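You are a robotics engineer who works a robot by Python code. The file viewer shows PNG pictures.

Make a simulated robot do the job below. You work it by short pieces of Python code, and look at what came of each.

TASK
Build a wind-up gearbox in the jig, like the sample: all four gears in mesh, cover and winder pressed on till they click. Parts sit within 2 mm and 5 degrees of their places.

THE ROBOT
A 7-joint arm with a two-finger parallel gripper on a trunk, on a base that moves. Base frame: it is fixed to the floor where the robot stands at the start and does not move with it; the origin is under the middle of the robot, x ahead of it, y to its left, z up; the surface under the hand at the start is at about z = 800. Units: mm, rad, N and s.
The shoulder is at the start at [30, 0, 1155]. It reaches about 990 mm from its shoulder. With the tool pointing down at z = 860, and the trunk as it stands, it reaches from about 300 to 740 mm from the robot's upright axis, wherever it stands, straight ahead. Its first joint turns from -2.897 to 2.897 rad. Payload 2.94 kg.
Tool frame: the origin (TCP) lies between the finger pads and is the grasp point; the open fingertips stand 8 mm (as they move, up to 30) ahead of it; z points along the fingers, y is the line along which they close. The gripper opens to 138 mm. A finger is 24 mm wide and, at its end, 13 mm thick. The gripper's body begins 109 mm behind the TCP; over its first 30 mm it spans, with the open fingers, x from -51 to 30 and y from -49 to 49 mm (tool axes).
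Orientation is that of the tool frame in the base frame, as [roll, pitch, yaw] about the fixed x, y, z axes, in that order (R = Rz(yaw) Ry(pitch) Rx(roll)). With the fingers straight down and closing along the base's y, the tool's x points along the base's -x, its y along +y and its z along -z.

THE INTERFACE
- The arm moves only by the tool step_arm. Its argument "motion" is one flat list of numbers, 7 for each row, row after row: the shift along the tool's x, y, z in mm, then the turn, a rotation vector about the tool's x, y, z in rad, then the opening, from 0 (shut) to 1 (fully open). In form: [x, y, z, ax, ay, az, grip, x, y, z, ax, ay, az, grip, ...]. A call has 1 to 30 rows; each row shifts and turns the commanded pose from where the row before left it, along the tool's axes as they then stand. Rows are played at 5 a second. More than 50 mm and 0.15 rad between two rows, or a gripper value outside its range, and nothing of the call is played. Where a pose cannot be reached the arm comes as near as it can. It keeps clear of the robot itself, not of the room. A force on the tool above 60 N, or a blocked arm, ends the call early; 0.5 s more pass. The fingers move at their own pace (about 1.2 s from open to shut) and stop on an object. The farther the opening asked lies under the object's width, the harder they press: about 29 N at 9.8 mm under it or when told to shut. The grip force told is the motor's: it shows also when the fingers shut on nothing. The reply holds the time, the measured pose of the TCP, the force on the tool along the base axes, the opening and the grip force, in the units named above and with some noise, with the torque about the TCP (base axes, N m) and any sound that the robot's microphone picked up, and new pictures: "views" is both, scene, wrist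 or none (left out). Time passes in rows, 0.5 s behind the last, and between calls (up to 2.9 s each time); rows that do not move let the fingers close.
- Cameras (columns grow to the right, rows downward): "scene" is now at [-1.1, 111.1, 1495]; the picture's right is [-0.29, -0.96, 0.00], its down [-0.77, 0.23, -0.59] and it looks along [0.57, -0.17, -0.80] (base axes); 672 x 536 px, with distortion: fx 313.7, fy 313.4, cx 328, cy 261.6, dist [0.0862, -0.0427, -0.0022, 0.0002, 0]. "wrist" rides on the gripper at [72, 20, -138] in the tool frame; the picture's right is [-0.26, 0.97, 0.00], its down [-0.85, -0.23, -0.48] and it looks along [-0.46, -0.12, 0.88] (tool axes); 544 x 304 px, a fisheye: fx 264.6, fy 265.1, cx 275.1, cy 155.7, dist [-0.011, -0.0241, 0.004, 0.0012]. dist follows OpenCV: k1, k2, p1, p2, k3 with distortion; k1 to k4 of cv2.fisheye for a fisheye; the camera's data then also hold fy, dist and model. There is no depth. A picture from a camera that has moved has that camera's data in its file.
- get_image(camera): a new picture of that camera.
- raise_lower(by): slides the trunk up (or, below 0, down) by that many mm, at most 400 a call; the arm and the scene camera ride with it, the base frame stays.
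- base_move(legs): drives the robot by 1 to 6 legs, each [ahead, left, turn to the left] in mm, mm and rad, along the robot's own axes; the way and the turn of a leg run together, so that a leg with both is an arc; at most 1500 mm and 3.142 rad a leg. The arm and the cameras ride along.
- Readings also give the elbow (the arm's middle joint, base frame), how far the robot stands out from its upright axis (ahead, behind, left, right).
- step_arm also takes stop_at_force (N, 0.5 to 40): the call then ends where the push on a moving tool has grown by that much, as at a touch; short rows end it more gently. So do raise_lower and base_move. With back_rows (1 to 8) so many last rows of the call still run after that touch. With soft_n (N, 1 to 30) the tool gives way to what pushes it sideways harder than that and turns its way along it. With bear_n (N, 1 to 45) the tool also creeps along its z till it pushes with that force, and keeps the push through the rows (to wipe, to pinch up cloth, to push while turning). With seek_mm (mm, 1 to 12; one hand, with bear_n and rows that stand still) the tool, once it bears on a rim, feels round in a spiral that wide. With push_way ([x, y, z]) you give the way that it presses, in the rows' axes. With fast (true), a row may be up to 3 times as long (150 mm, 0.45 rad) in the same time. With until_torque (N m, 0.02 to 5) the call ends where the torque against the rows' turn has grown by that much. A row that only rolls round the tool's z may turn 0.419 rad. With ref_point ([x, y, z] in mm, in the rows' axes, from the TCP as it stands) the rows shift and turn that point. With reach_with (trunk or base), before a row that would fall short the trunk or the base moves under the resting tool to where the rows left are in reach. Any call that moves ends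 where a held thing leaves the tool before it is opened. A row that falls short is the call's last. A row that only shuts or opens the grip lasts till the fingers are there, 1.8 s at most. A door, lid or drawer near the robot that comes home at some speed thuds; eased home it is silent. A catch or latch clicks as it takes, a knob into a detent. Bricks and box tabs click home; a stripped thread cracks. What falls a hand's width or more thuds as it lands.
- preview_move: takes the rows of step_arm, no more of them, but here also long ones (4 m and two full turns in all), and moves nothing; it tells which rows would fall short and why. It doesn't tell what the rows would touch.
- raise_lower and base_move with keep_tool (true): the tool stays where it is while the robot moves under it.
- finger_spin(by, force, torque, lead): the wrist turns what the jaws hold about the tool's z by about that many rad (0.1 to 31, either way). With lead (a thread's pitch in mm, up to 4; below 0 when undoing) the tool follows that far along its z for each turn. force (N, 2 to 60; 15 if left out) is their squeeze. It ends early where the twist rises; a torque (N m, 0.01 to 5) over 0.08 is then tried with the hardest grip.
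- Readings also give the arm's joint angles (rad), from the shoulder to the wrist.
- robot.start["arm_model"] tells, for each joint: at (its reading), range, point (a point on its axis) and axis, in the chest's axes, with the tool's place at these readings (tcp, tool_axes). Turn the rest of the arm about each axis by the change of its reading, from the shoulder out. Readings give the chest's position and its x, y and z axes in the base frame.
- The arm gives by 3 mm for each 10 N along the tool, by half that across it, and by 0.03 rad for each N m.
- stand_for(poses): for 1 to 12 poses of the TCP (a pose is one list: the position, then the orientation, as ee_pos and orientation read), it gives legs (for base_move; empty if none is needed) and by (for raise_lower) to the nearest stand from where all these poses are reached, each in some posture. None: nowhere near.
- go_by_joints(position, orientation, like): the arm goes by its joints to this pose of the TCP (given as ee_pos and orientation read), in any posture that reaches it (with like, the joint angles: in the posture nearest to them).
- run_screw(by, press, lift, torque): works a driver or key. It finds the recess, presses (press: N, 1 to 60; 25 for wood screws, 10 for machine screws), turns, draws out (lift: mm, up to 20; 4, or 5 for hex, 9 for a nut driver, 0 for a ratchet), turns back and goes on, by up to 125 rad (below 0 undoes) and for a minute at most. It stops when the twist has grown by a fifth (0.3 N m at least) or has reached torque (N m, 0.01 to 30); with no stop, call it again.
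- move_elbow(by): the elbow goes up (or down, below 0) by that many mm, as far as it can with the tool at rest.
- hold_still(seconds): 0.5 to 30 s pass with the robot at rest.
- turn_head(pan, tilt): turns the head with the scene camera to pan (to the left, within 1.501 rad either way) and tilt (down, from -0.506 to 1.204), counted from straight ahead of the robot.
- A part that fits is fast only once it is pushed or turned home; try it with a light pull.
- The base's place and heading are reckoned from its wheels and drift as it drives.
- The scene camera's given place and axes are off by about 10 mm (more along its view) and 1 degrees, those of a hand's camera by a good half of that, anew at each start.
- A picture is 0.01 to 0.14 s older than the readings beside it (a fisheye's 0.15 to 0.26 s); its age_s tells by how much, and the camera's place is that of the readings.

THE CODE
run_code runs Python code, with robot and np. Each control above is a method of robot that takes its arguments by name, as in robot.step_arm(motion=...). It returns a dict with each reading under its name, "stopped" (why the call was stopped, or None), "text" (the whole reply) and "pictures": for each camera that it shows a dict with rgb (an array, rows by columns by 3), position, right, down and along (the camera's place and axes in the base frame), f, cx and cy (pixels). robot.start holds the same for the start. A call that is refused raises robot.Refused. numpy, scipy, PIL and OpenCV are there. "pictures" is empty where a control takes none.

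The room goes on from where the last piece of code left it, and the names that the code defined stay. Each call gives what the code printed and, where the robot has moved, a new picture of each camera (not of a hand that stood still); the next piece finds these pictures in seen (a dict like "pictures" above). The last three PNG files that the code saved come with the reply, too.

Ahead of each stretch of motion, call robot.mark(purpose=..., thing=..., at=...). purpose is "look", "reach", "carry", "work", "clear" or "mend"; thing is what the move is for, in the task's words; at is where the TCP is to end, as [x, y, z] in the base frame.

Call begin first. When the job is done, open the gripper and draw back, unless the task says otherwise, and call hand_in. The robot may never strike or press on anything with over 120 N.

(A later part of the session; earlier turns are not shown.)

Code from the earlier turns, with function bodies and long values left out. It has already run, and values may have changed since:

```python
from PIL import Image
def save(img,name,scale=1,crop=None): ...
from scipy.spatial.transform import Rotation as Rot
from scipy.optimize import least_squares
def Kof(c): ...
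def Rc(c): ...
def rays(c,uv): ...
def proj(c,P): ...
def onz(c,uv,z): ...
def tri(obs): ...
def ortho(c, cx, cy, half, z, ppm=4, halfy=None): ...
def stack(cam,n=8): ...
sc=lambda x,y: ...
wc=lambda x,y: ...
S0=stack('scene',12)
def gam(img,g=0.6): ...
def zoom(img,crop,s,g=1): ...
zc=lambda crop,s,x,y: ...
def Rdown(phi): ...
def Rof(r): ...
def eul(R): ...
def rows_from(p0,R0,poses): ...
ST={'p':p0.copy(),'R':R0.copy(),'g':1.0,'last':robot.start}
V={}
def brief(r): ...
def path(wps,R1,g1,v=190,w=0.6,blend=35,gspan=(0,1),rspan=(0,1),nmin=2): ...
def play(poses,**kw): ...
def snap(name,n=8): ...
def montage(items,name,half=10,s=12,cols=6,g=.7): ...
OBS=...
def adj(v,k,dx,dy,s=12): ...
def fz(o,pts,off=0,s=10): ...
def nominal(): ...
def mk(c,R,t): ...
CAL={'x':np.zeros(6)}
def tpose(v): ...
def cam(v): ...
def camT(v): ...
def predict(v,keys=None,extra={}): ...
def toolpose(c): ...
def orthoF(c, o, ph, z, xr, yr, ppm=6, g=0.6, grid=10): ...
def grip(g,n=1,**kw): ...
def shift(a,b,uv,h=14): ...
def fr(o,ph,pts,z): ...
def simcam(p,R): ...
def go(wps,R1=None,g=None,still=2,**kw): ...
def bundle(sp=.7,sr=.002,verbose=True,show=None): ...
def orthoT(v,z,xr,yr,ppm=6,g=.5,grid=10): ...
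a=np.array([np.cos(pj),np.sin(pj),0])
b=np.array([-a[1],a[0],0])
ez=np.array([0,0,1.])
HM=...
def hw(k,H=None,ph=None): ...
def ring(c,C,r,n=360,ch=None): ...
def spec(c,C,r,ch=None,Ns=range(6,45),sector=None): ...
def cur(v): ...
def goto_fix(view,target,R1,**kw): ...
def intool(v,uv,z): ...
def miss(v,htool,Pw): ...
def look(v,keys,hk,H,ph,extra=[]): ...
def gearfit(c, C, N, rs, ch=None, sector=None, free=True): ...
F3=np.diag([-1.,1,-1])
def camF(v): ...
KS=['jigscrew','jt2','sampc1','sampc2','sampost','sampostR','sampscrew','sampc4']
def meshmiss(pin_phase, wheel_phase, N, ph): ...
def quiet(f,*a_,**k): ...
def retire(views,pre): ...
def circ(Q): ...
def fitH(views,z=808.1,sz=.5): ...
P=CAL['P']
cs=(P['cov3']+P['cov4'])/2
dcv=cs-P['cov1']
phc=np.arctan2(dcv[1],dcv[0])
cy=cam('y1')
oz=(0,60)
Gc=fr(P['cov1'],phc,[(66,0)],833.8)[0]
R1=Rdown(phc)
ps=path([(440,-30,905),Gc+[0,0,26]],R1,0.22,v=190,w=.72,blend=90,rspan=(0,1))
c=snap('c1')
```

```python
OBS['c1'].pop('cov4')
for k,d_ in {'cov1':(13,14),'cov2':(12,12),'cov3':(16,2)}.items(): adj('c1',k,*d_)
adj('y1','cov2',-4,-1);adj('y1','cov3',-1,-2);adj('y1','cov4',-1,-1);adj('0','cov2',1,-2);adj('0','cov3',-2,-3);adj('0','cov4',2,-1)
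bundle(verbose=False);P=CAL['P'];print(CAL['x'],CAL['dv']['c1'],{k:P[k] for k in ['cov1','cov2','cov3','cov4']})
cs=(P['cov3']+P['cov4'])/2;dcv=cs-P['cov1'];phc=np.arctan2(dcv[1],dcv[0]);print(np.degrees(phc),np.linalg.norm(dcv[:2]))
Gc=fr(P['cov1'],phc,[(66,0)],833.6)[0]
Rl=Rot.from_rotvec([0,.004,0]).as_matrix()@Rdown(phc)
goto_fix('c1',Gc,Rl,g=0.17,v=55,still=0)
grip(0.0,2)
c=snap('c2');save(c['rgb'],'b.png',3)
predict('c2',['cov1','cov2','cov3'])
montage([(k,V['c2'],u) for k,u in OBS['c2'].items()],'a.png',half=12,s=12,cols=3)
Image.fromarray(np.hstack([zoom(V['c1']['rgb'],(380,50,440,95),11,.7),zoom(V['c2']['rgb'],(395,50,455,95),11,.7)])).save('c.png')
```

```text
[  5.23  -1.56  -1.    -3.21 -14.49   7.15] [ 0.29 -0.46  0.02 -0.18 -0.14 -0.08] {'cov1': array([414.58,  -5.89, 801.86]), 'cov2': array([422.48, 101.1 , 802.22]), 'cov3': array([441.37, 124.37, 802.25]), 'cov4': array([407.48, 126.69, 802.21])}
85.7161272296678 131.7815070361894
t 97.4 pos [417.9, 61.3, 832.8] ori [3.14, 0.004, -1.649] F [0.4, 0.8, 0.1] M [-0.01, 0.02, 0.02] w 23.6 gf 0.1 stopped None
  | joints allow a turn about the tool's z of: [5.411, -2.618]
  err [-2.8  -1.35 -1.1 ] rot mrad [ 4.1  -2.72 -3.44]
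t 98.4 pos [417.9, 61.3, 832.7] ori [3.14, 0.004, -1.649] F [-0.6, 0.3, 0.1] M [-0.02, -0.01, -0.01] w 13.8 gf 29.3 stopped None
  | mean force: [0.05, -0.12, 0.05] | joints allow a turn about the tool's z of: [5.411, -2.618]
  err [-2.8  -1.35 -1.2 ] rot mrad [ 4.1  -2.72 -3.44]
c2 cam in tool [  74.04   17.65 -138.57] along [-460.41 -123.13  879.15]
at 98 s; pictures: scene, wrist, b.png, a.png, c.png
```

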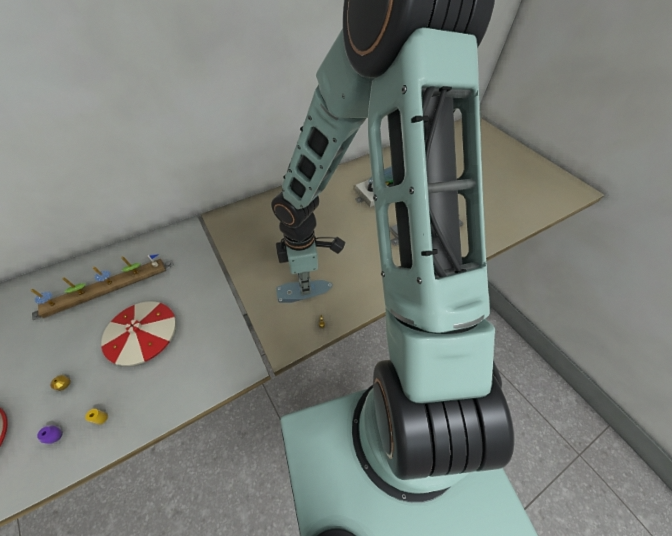

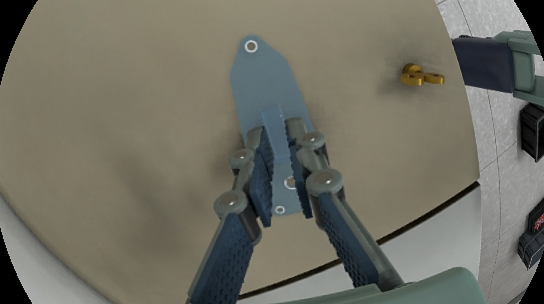

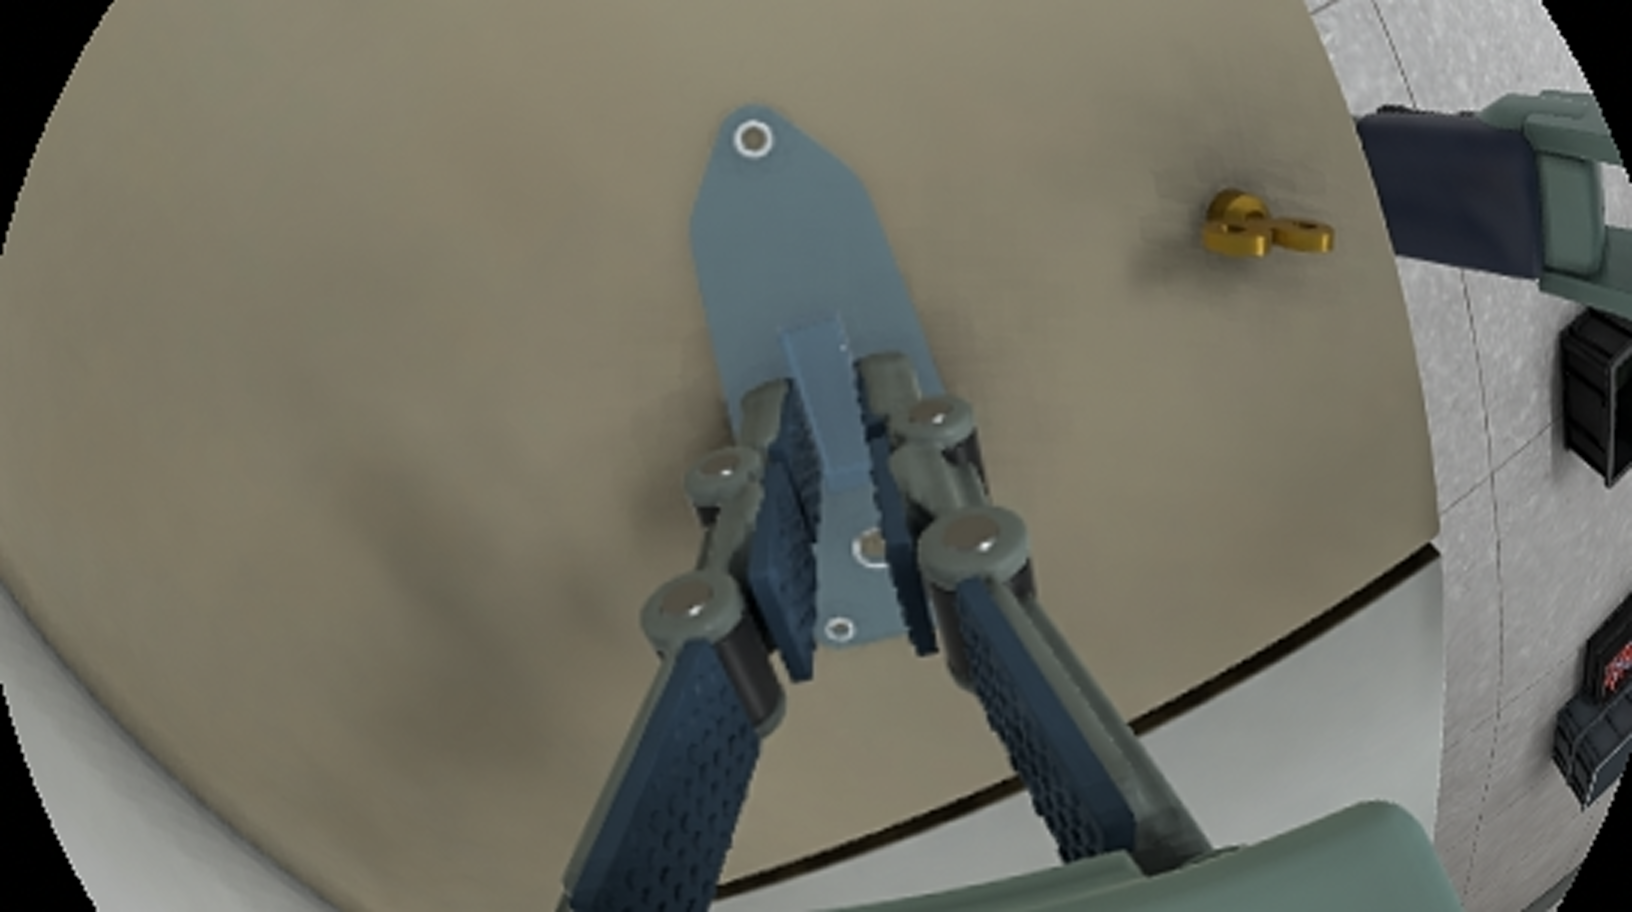

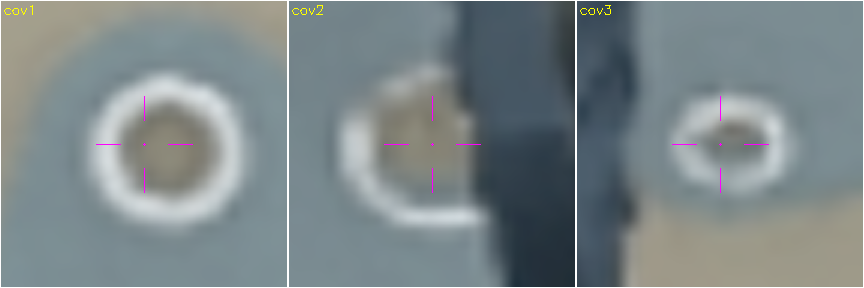

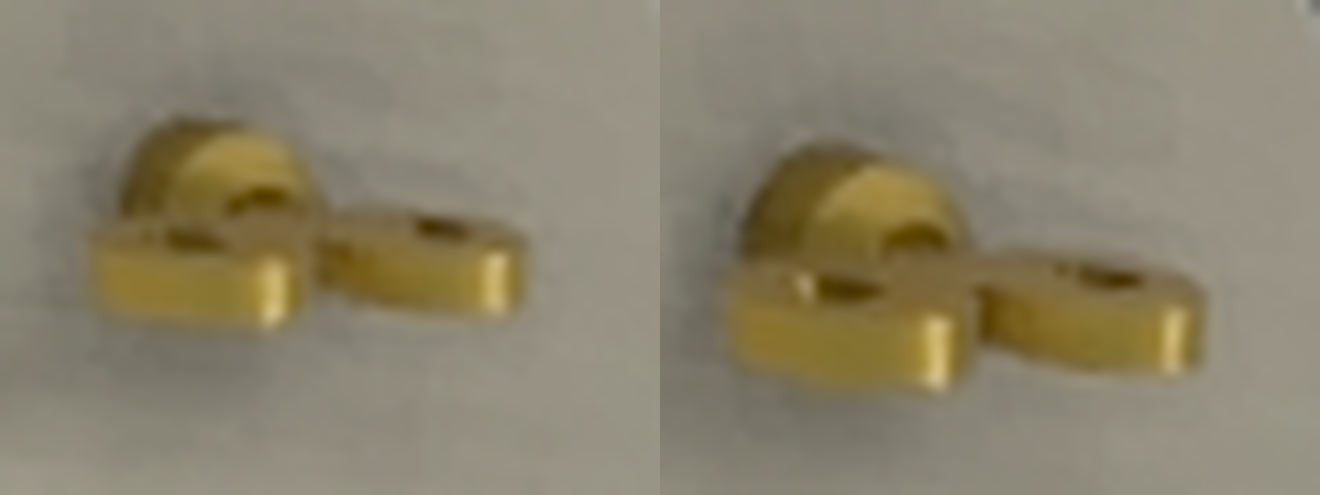

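```python
for k,d_ in {'cov1':(22,6),'cov3':(12,0),'cov2':(8,-2)}.items(): adj('c2',k,*d_)
CU=OBS.pop('c2')
CM={'cov1':np.array([0,0,0.]),'cov2':np.array([107.4,0,0]),'cov3':np.array([131.8,-17.05,0]),'cov4':np.array([131.8,17.05,0])}
def covpt(k,x): return fr(x[:2],x[3],[CM[k][:2]],x[2])[0]
def fitcov(v,U,z=-31,sz=.7):
    c=camF(v);s=least_squares(lambda x:np.r_[np.ravel([proj(c,covpt(k,x))-U[k] for k in U]),.3*(x[2]-z)/sz],[-66,0,z,0]);print('cover in hand',s.x[:3],np.degrees(s.x[3]),s.fun);return s.x
xc=fitcov('c2',{k:CU[k] for k in ['cov1','cov3']});xc=fitcov('c2',CU);print(cur('c2'))
H1,ph1=fitH(['r5'])
R1=Rdown(ph1-xc[3]);post0=hw('post0',H1,ph1);Tt=post0-R1@F3@covpt('cov1',xc);print(Tt)
robot.mark(purpose='carry',thing='cover onto the housing',at=[float(Tt[0]),float(Tt[1]),876.5])
p=ST['p'];q=np.array([Tt[0]+1,Tt[1]+1,891.5])
ps=path([(p[0]+3,p[1]-8,900),(q[0]-5,q[1]+20,912),q],R1,0,v=190,w=.72,blend=45,rspan=(.07,.97));print(len(ps))
rw=np.array(rows_from(ST['p'],ST['R'],ps)).reshape(-1,7);print(np.abs(rw[:,5]).max(),np.linalg.norm(rw[:,:3],axis=1).max())
for z in ps[:8]: print(z[0],np.degrees(np.arctan2(-z[1][1,0],-z[1][0,0])))
```

```text
cover in hand [-65.63  -0.41 -31.13] 0.14836689283085452 [-0.   -0.02  0.    0.03 -0.05]
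cover in hand [-65.66  -0.47 -31.41] 0.11376267579802768 [-0.07 -0.08  0.25  0.29 -0.17 -0.19 -0.18]
[418.49  60.19 832.84]
H [ 516.38 -294.07  808.29] -76.68107602989541 res [ 0.42  0.02 -0.41  0.27 -0.05 -0.   -0.12 -0.44  0.01  0.01  0.12  0.14  0.12]
[ 526.86 -336.87  874.71]
29
0.1411328175608107 20.82424091951771
[420.77  62.47 835.45] 85.71616137302745
[420.98  61.9  840.09] 85.71616137302745
[421.33  60.97 847.83] 85.71616137302745
[421.82  59.66 858.67] 85.71616137302745
[422.55  57.63 872.55] 83.20161648860297
[424.82  49.85 887.48] 76.53373852331863
[429.34  33.42 897.75] 68.71952853835273
[434.67  13.67 901.24] 60.633204772117175
at 98 s; pictures: none, as the robot has not moved
```

```python
play(ps+[ps[-1]])
c=snap('c3')
look('c3',KS,['post0','pin1','pin2','postR'],H1,ph1,[(k,u) for k,u in CU.items()])
Image.fromarray(zoom(c['rgb'],(215,10,345,230),6,.8)).save('c.png')
```

```text
t 104.5 pos [526.1, -336.2, 891.4] ori [3.136, 0.002, 1.802] F [0.1, -0.1, -0.9] M [0.01, -0.01, 0.0] w 13.8 gf 28.6 stopped None
  | joints allow a turn about the tool's z of: [2.793, -4.189]
  err [-1.76 -0.33 -0.1 ] rot mrad [-0.67 -5.9   0.74]
c3 cam in tool [  71.5    20.54 -137.63] along [-459.31 -125.79  879.33]
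at 105 s; pictures: scene, wrist, a.png, c.png
```

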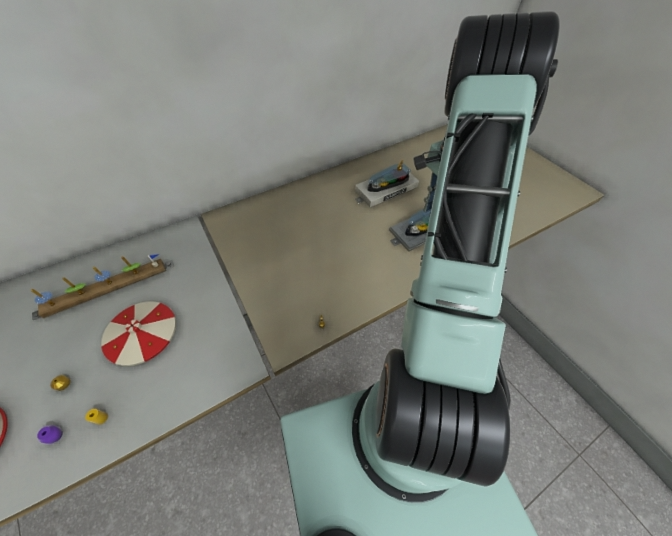

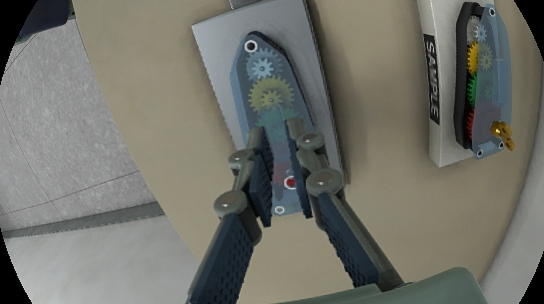

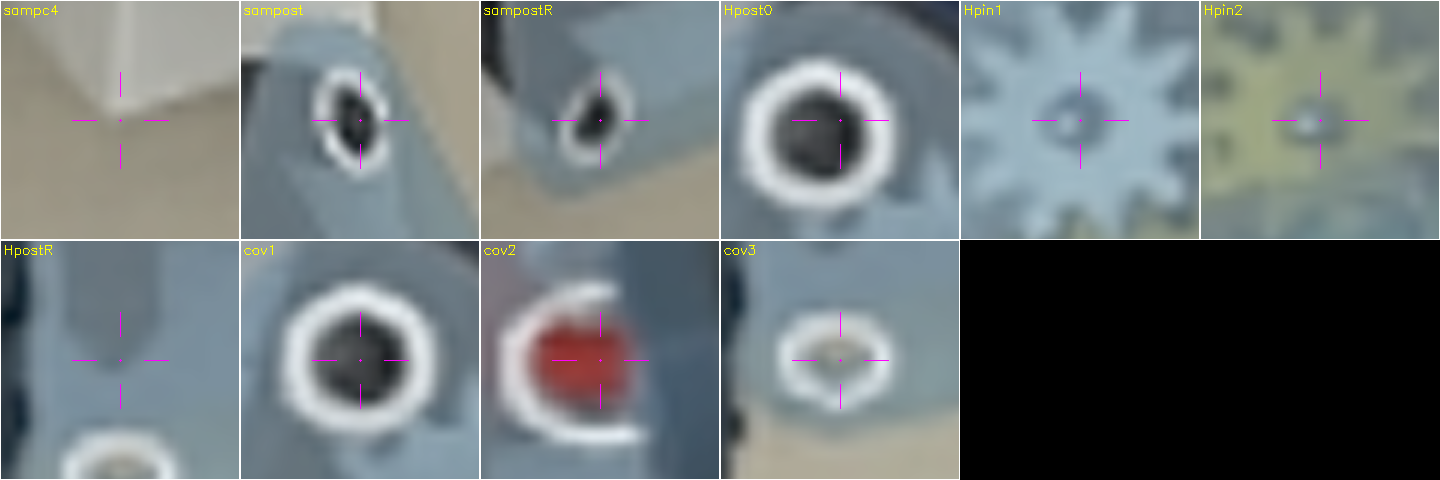

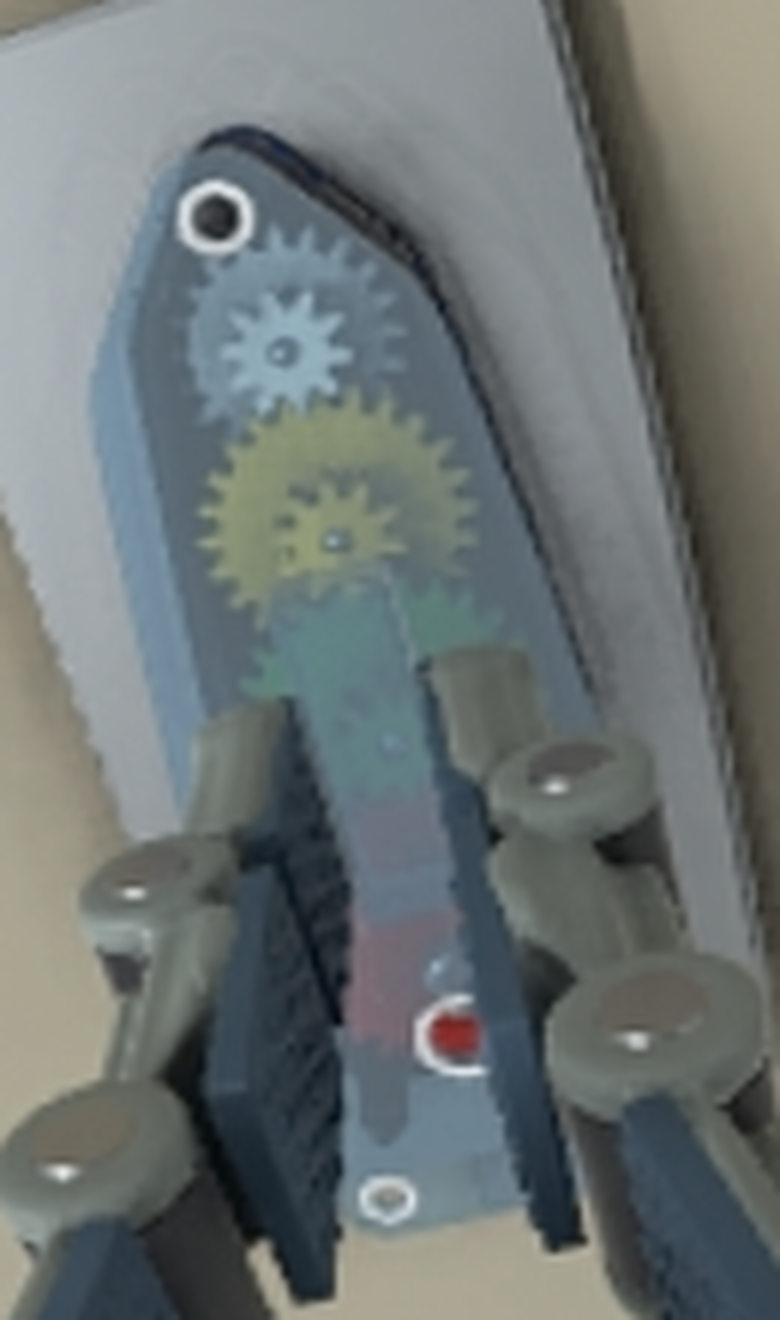

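```python
OBS['c3'].pop('Hpost0')
for k,d_ in {'sampc4':(-2,0),'sampost':(-6,1),'sampostR':(-4,-1),'Hpin1':(-6,0),'Hpin2':(-6,3),'HpostR':(-7,-2)}.items(): adj('c3',k,*d_)
bundle(verbose=False);print(CAL['dv']['c3']);H1,ph1=fitH(['r5','c3']);Hc,phc3=fitH(['c3'])
def covmiss(v,H,ph):
    out=[]
    for k,pn in [('cov1','post0'),('cov3','postR')]:
        out.append(miss(v,F3@covpt(k,xc),hw(pn,H,ph)))
    return out
covmiss('c3',H1,ph1);covmiss('c3',Hc,phc3)
R,t=tpose('c3');print(R[:,2]@a,R[:,2]@b);R,t=tpose('c2');print('tilt at grasp fwd/left',R[:,2]@fr((0,0),phc,[(1,0)],0)[0],R[:,2]@fr((0,0),phc,[(0,1)],0)[0])
```

```text
[ 0.25  0.16  0.13  0.26 -0.36 -0.45]
H [ 516.18 -294.07  808.26] -76.68968653339569 res [ 0.5  -0.01 -0.35  0.23 -0.01 -0.06 -0.12 -0.51 -0.05 -0.07  0.08  0.04 -0.1   0.22 -0.08 -0.07  0.09  0.24  0.09]
H [ 516.27 -294.03  808.06] -76.77256907963995 res [ 0.02  0.12 -0.02 -0.18  0.    0.08 -0.03]
missing (world) [ -0.52  -0.86 -16.45] along/left 0.7179183957061495 -0.7056476480207498
missing (world) [ -0.26  -1.11 -14.43] along/left 1.0221429539262776 -0.505234246714502
missing (world) [ -0.41  -0.81 -16.65] along/left 0.6982769200180242 -0.5804282259452948
missing (world) [ -0.33  -1.08 -14.63] along/left 0.9781808976207753 -0.5711204212641628
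0.0010997944182234048 0.006279467422350272
tilt at grasp fwd/left 0.0037895694868720956 0.0029057165354632354
at 105 s; pictures: none, as the robot has not moved
```

```python
q=ST['p']+.75*a-.6*b
play([(q-z*ez,ST['R'],0) for z in (1.5,4.5,7,8,8,8)])
c=snap('c4')
look('c4',KS,['post0','pin1','pin2','postR'],H1,ph1,[(k,u) for k,u in CU.items()])
```

```text
t 105.8 pos [525.0, -336.7, 883.4] ori [3.136, 0.004, 1.802] F [1.1, -0.3, -0.7] M [-0.02, 0.01, 0.02] w 13.8 gf 28.5 stopped None
  | mean force: [0.28, -0.34, -0.82] | joints allow a turn about the tool's z of: [2.793, -4.363]
  err [-2.45  0.03 -0.1 ] rot mrad [-2.61 -6.36  0.74]
c4 cam in tool [  71.69   21.17 -138.67] along [-456.56 -126.08  880.74]
at 106 s; pictures: scene, wrist, a.png
```

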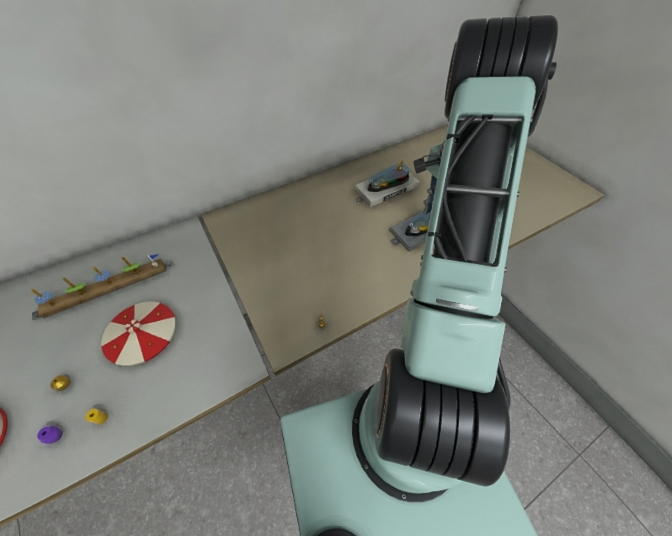

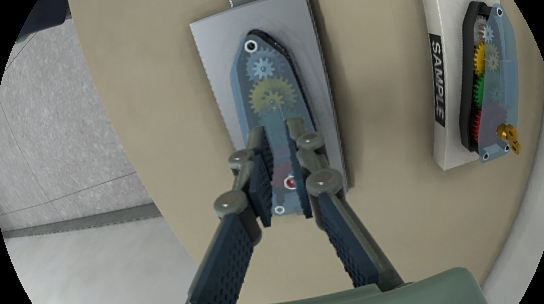

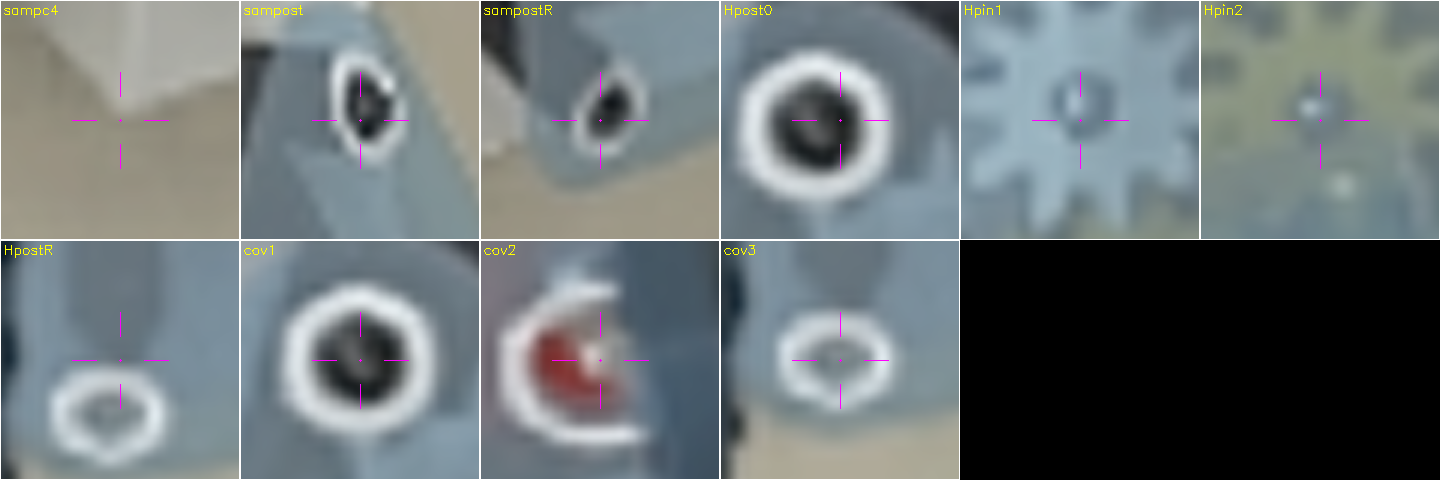

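```python
OBS['c4'].pop('Hpost0')
for k,d_ in {'sampc4':(4,-2),'sampost':(7,-13),'sampostR':(10,-10),'Hpin1':(2,-15),'Hpin2':(0,-10),'HpostR':(-2,-8)}.items(): adj('c4',k,*d_)
bundle(verbose=False);print(CAL['dv']['c4']);H1,ph1=fitH(['r5','c3','c4']);Hc,phc3=fitH(['c4'])
covmiss('c4',H1,ph1);covmiss('c4',Hc,phc3)
```

```text
[-0.02 -0.76 -0.45 -0.08  0.44 -0.5 ]
H [ 516.2  -294.    808.22] -76.73339752780343 res [ 0.58 -0.07 -0.31  0.17  0.   -0.11 -0.13 -0.57 -0.11 -0.12  0.02 -0.04 -0.04  0.21 -0.06 -0.09  0.05  0.19 -0.19  0.26 -0.01 -0.05  0.15  0.22  0.07]
H [ 516.31 -293.93  808.07] -76.86562333492952 res [-0.04  0.13  0.06 -0.18 -0.02  0.07 -0.02]
missing (world) [ 0.71  0.3  -8.28] along/left -0.12589916435202397 0.7633919254166883
missing (world) [ 0.84  0.03 -6.35] along/left 0.16045871890053404 0.822971869757198
missing (world) [ 0.87  0.38 -8.43] along/left -0.16777142997831754 0.937906685266342
missing (world) [ 0.69  0.08 -6.5 ] along/left 0.07942302834846848 0.6926548715189818
at 106 s; pictures: none, as the robot has not moved
```

```python
robot.mark(purpose='work',thing='press the cover on till it clicks',at=[float(Tt[0]),float(Tt[1]),876.5])
q=ST['p']+.6*b
ps=[(q-z*ez,ST['R'],0) for z in (.5,1.5,2.5,3.5,4.5,5.5,6.5,7.5,8.5,9.5,10.5,11.5,12.5)]
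r=play(ps,stop_at_force=8)
c=snap('c5')
look('c5',KS,['post0','pin1','pin2','postR'],H1,ph1,[(k,u) for k,u in CU.items()])
```

```text
t 109.0 pos [525.4, -336.4, 876.5] ori [3.135, 0.002, 1.802] F [0.1, 3.7, 2.7] M [0.0, -0.01, -0.06] w 13.8 gf 28.5 stopped stopped in row 13: the force on the tool changed by as much as was asked; the commanded pose now lies on the row's line, as far along as the tool got
  | joints allow a turn about the tool's z of: [2.793, -4.363] | heard: snap | stopped in row 13: the force on the tool changed by as much as was asked; the commanded pose now lies on the row's line, as far along as the tool got
  err [-2.63  0.2   5.5 ] rot mrad [-0.44 -6.88  0.74]
c5 cam in tool [  71.82   20.66 -138.21] along [-459.34 -126.98  879.1 ]
at 109 s; pictures: scene, wrist, a.png
```

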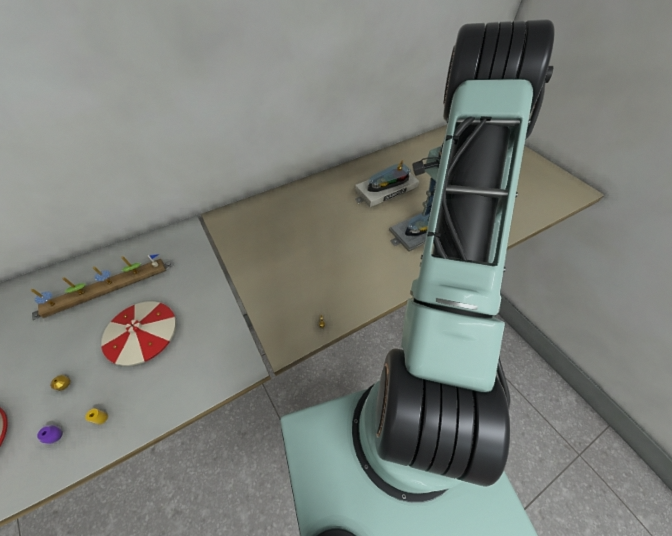

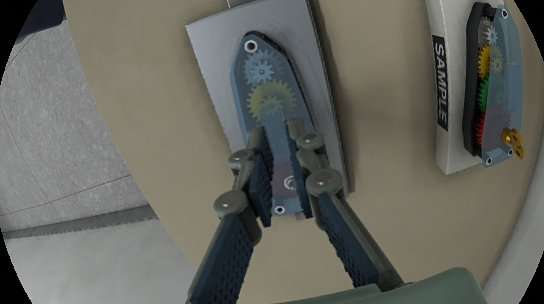

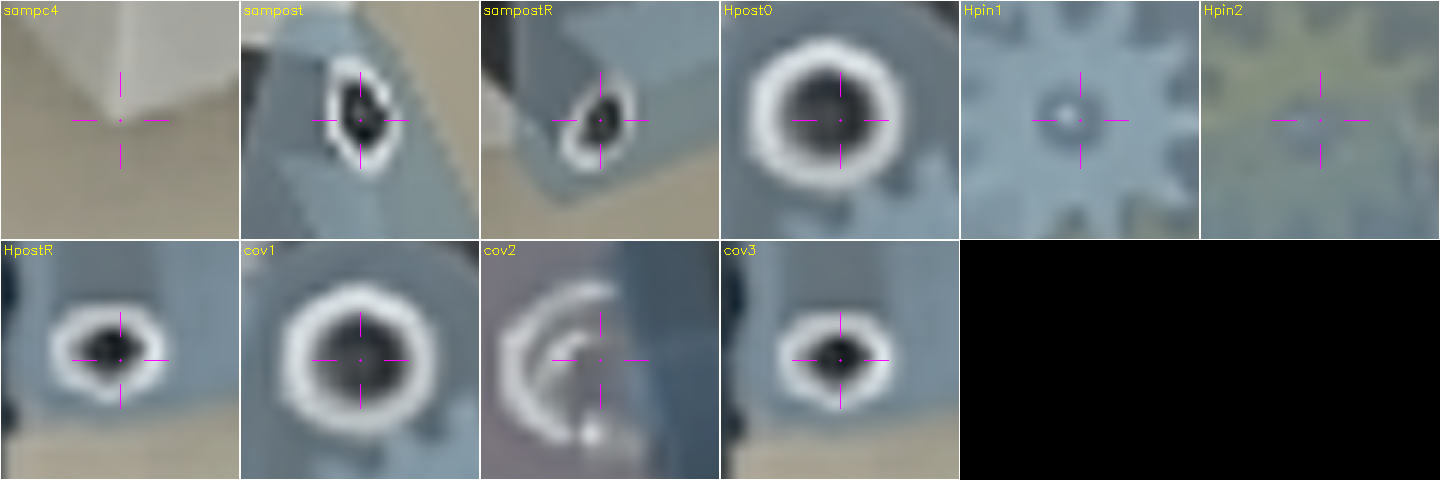

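```python
q=ST['p'].copy()
ps=[(q-z*ez,ST['R'],0) for z in (1.5,3,4.5,6,7.5,9,10.5,12,13.5)]
r=play(ps,stop_at_force=22)
c=snap('c6')
look('c6',KS,['post0','pin1','pin2','postR'],H1,ph1,[(k,u) for k,u in CU.items()])
```

```text
t 111.5 pos [525.7, -336.3, 876.5] ori [3.138, 0.003, 1.8] F [-1.7, 3.2, 3.5] M [0.04, 0.04, -0.01] w 13.8 gf 28.8 stopped stopped in row 9: the force on the tool changed by as much as was asked; the commanded pose now lies on the row's line, as far along as the tool got
  | joints allow a turn about the tool's z of: [2.793, -4.363] | stopped in row 9: the force on the tool changed by as much as was asked; the commanded pose now lies on the row's line, as far along as the tool got
  err [ 0.3  0.1 13.5] rot mrad [-2.1  -4.18 -1.26]
c6 cam in tool [  71.7    20.2  -138.34] along [-458.55 -124.52  879.94]
at 111 s; pictures: scene, wrist, a.png
```

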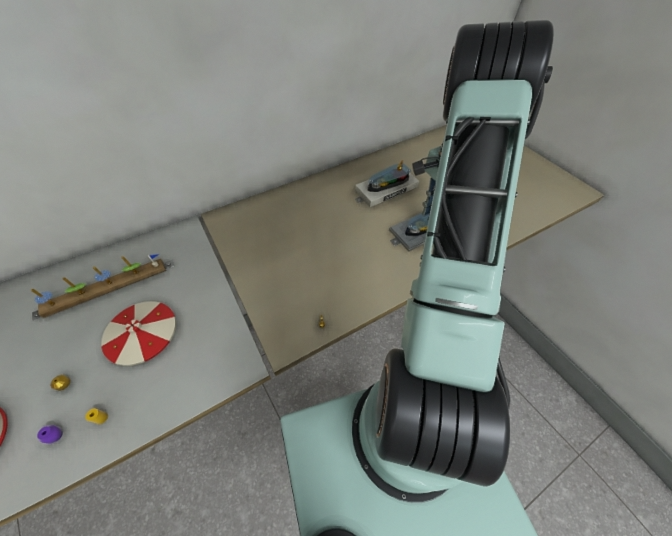

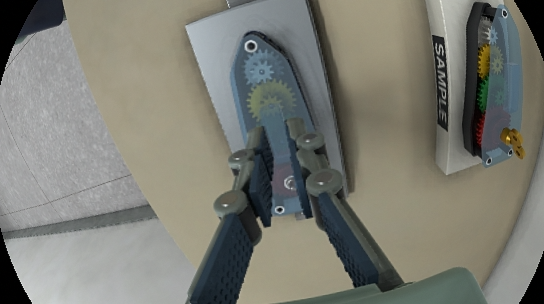

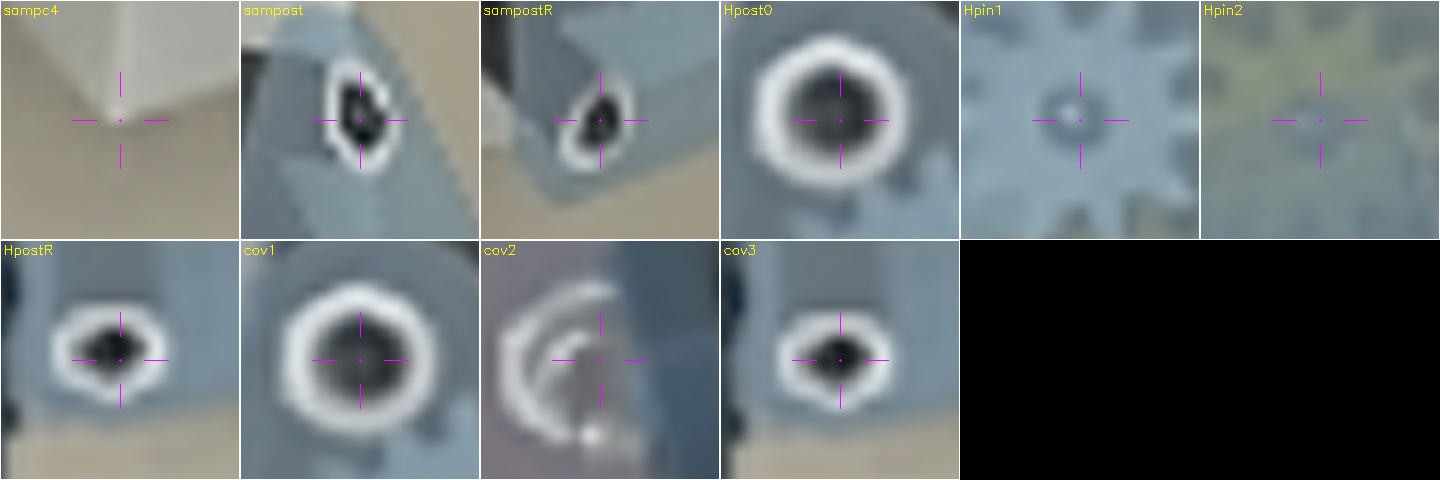

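```python
robot.mark(purpose='work',thing='check the cover with a light pull',at=[525.5,-336,879])
p6=ST['p']+[-.25,.5,0]
play([(p6+z*ez,ST['R'],0) for z in (1.2,2.4,3.2,3.2,3.2)])
c=snap('c7')
for n,uv in [('post in tip hole',CU['cov1']),('stern hole',CU['cov3']),('white gear',OBS['c6']['Hpin1']),('yellow',(265,92)),('housing stern/red',(281,197)),('jig corner',(188,27)),('sample',OBS['c6']['sampostR'])]:
    print(n,shift(V['c6'],V['c7'],uv,7))
montage([(k+v,V[v],u) for v in ['c6','c7'] for k,u in CU.items()],'a.png',half=16,cols=3)
```

```text
t 112.5 pos [526.8, -335.3, 877.2] ori [3.137, 0.002, 1.802] F [-1.0, 0.2, -1.2] M [0.0, 0.07, -0.01] w 13.8 gf 29.1 stopped None
  | mean force: [-0.31, 0.74, -0.68] | joints allow a turn about the tool's z of: [2.793, -4.363]
  err [ 1.35  0.5  -2.5 ] rot mrad [-0.9  -4.93  0.73]
c7 cam in tool [  70.4    19.84 -138.55] along [-459.45 -122.99  879.67]
post in tip hole [0.   0.03]
stern hole [0.03 0.  ]
white gear [-0.02  0.01]
Traceback (most recent call last):
  File "code80", line 7, in <module>
    print(n,shift(V['c6'],V['c7'],uv,7))
            ~~~~~^^^^^^^^^^^^^^^^^^^^^^
  File "code17", line 5, in shift
    Wm=np.eye(2,3,dtype=np.float32);cc_,Wm=cv2.findTransformECC(A,B,Wm,cv2.MOTION_TRANSLATION,(3,100,1e-5),None,3);return Wm[:,2]
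                                           ~~~~~~~~~~~~~~~~~~~~^^^^^^^^^^^^^^^^^^^^^^^^^^^^^^^^^^^^^^^^^^^^^^^^^^^
cv2.error: OpenCV(4.12.0) /io/opencv/modules/video/src/ecc.cpp:589: error: (-7:Iterations do not converge) The algorithm stopped before its convergence. The correlation is going to be minimized. Images may be uncorrelated or non-overlapped in function 'findTransformECC'
at 113 s; pictures: scene, wrist
```

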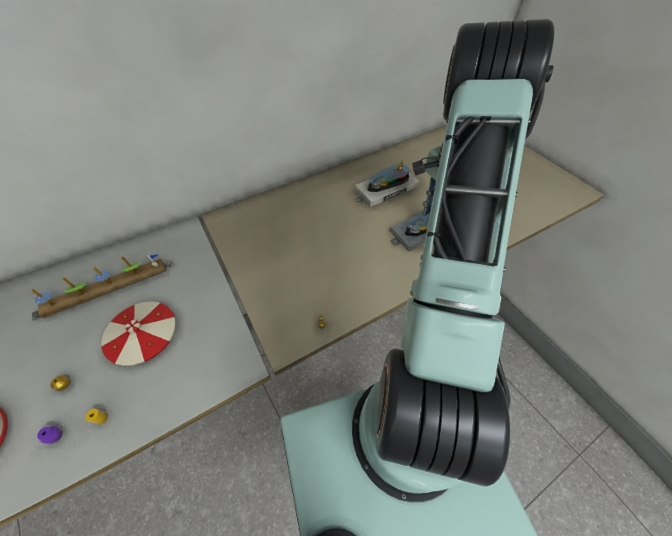

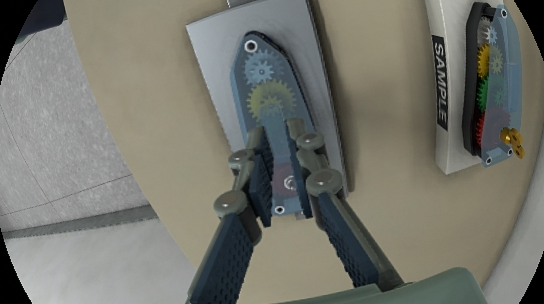

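```python
p7=ST['p'].copy()
play([(p7+z*ez,ST['R'],0) for z in (1.2,2.2,2.2,2.2)])
c=snap('c8')
def sshift(A,B,uv,h=7):
    try: return shift(A,B,uv,h)
    except Exception as e: return None
for n,uv in [('post in tip hole',CU['cov1']),('stern hole',CU['cov3']),('arbor',CU['cov2']),('white gear',OBS['c6']['Hpin1']),('yellow',(254,98)),('housing stern',(280,200)),('jig corner',(188,27)),('sample',OBS['c6']['sampostR'])]:
    print(n,sshift(V['c6'],V['c8'],uv,7))
montage([(k+v,V[v],u) for v in ['c6','c8'] for k,u in CU.items()],'a.png',half=16,cols=3)
```

```text
t 113.4 pos [526.3, -337.4, 877.6] ori [3.137, 0.004, 1.802] F [0.6, 0.0, -0.8] M [0.01, -0.04, -0.01] w 13.8 gf 29.0 stopped None
  | mean force: [0.49, 0.27, -1.43] | joints allow a turn about the tool's z of: [2.793, -4.363]
  err [ 0.85 -1.6  -4.3 ] rot mrad [-2.84 -5.39  0.74]
c8 cam in tool [  72.24   20.45 -139.6 ] along [-457.85 -124.06  880.38]
post in tip hole [0.02 0.01]
stern hole [0.02 0.02]
arbor [ 0.   -0.03]
white gear [-0.02 -0.08]
yellow [-0.28 -0.05]
housing stern [0.05 0.02]
jig corner [ 1.2  -0.16]
sample [-1.78 -1.22]
at 113 s; pictures: scene, wrist, a.png
```

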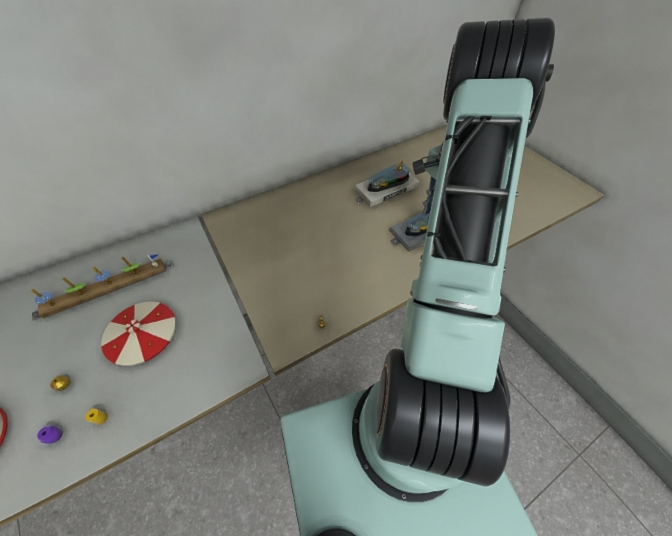

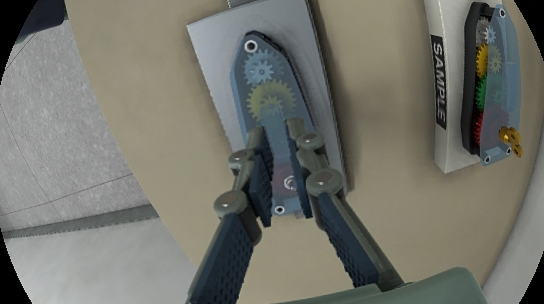

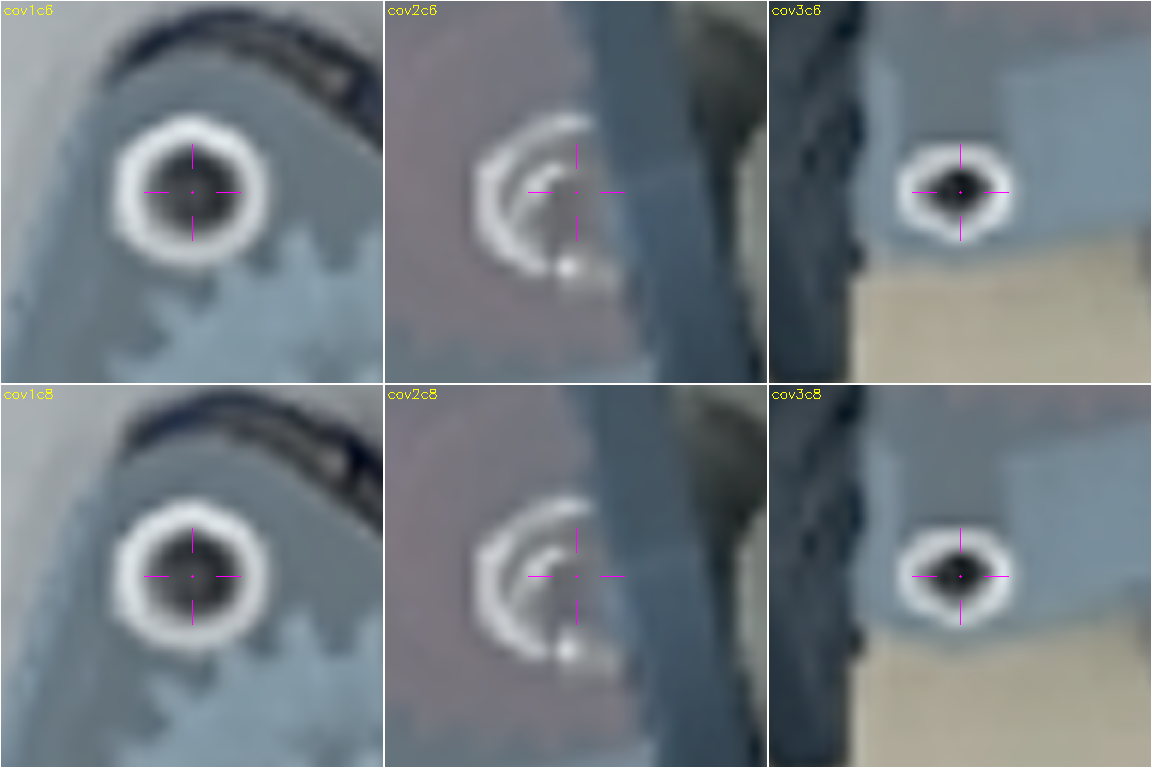

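```python
robot.mark(purpose='work',thing='set the gearbox back in the jig',at=[526,-336.5,876.5])
p8=ST['p'].copy()
r=play([(p8-z*ez,ST['R'],0) for z in (1.5,3,4.2,5.4,6.6,7.8,9)],stop_at_force=5)
robot.mark(purpose='clear',thing='cover',at=[float(x) for x in ST['p']+[0,0,32]])
p=ST['p'];R=ST['R']
play([(p+1.2*ez,R,.13),(p+2.2*ez,R,.18),(p+4*ez,R,.21),(p+11*ez,R,.24),(p+23*ez,R,.27),(p+32*ez,R,.3),(p+34*ez,R,.3),(p+34*ez,R,.3)])
c=snap('c9')
HM['c1']=np.array([-21.6,0,37.3]);HM['c2']=np.array([85.9,0,37.3]);HM['c3']=np.array([110.2,-17.05,37.3]);HM['c4']=np.array([110.2,17.05,37.3]);HM['peg'][2]=43
look('c9',KS,['c1','pin1','pin2','c2','peg','c3','c4'],H1,ph1)
Image.fromarray(zoom(c['rgb'],(215,10,345,220),6,.8)).save('c.png')
```

```text
t 114.7 pos [526.9, -336.1, 876.5] ori [3.137, 0.004, 1.802] F [-1.1, 0.9, -0.4] M [-0.01, 0.0, -0.02] w 13.8 gf 29.3 stopped stopped in row 4: the force on the tool changed by as much as was asked; the commanded pose now lies on the row's line, as far along as the tool got
  | joints allow a turn about the tool's z of: [2.793, -4.363] | stopped in row 4: the force on the tool changed by as much as was asked; the commanded pose now lies on the row's line, as far along as the tool got
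  err [ 1.45 -0.3   3.6 ] rot mrad [-2.84 -5.39  0.74]
t 116.4 pos [525.5, -336.4, 909.3] ori [3.136, 0.004, 1.801] F [-0.2, 0.1, 0.6] M [0.01, 0.01, 0.0] w 41.1 gf 0.0 stopped None
  | joints allow a turn about the tool's z of: [2.793, -4.189]
  err [-1.4 -0.3 -1.2] rot mrad [-2.62 -6.36 -0.26]
c9 cam in tool [  70.     20.5  -140.17] along [-458.98 -123.69  879.76]
at 116 s; pictures: scene, wrist, a.png, c.png
```

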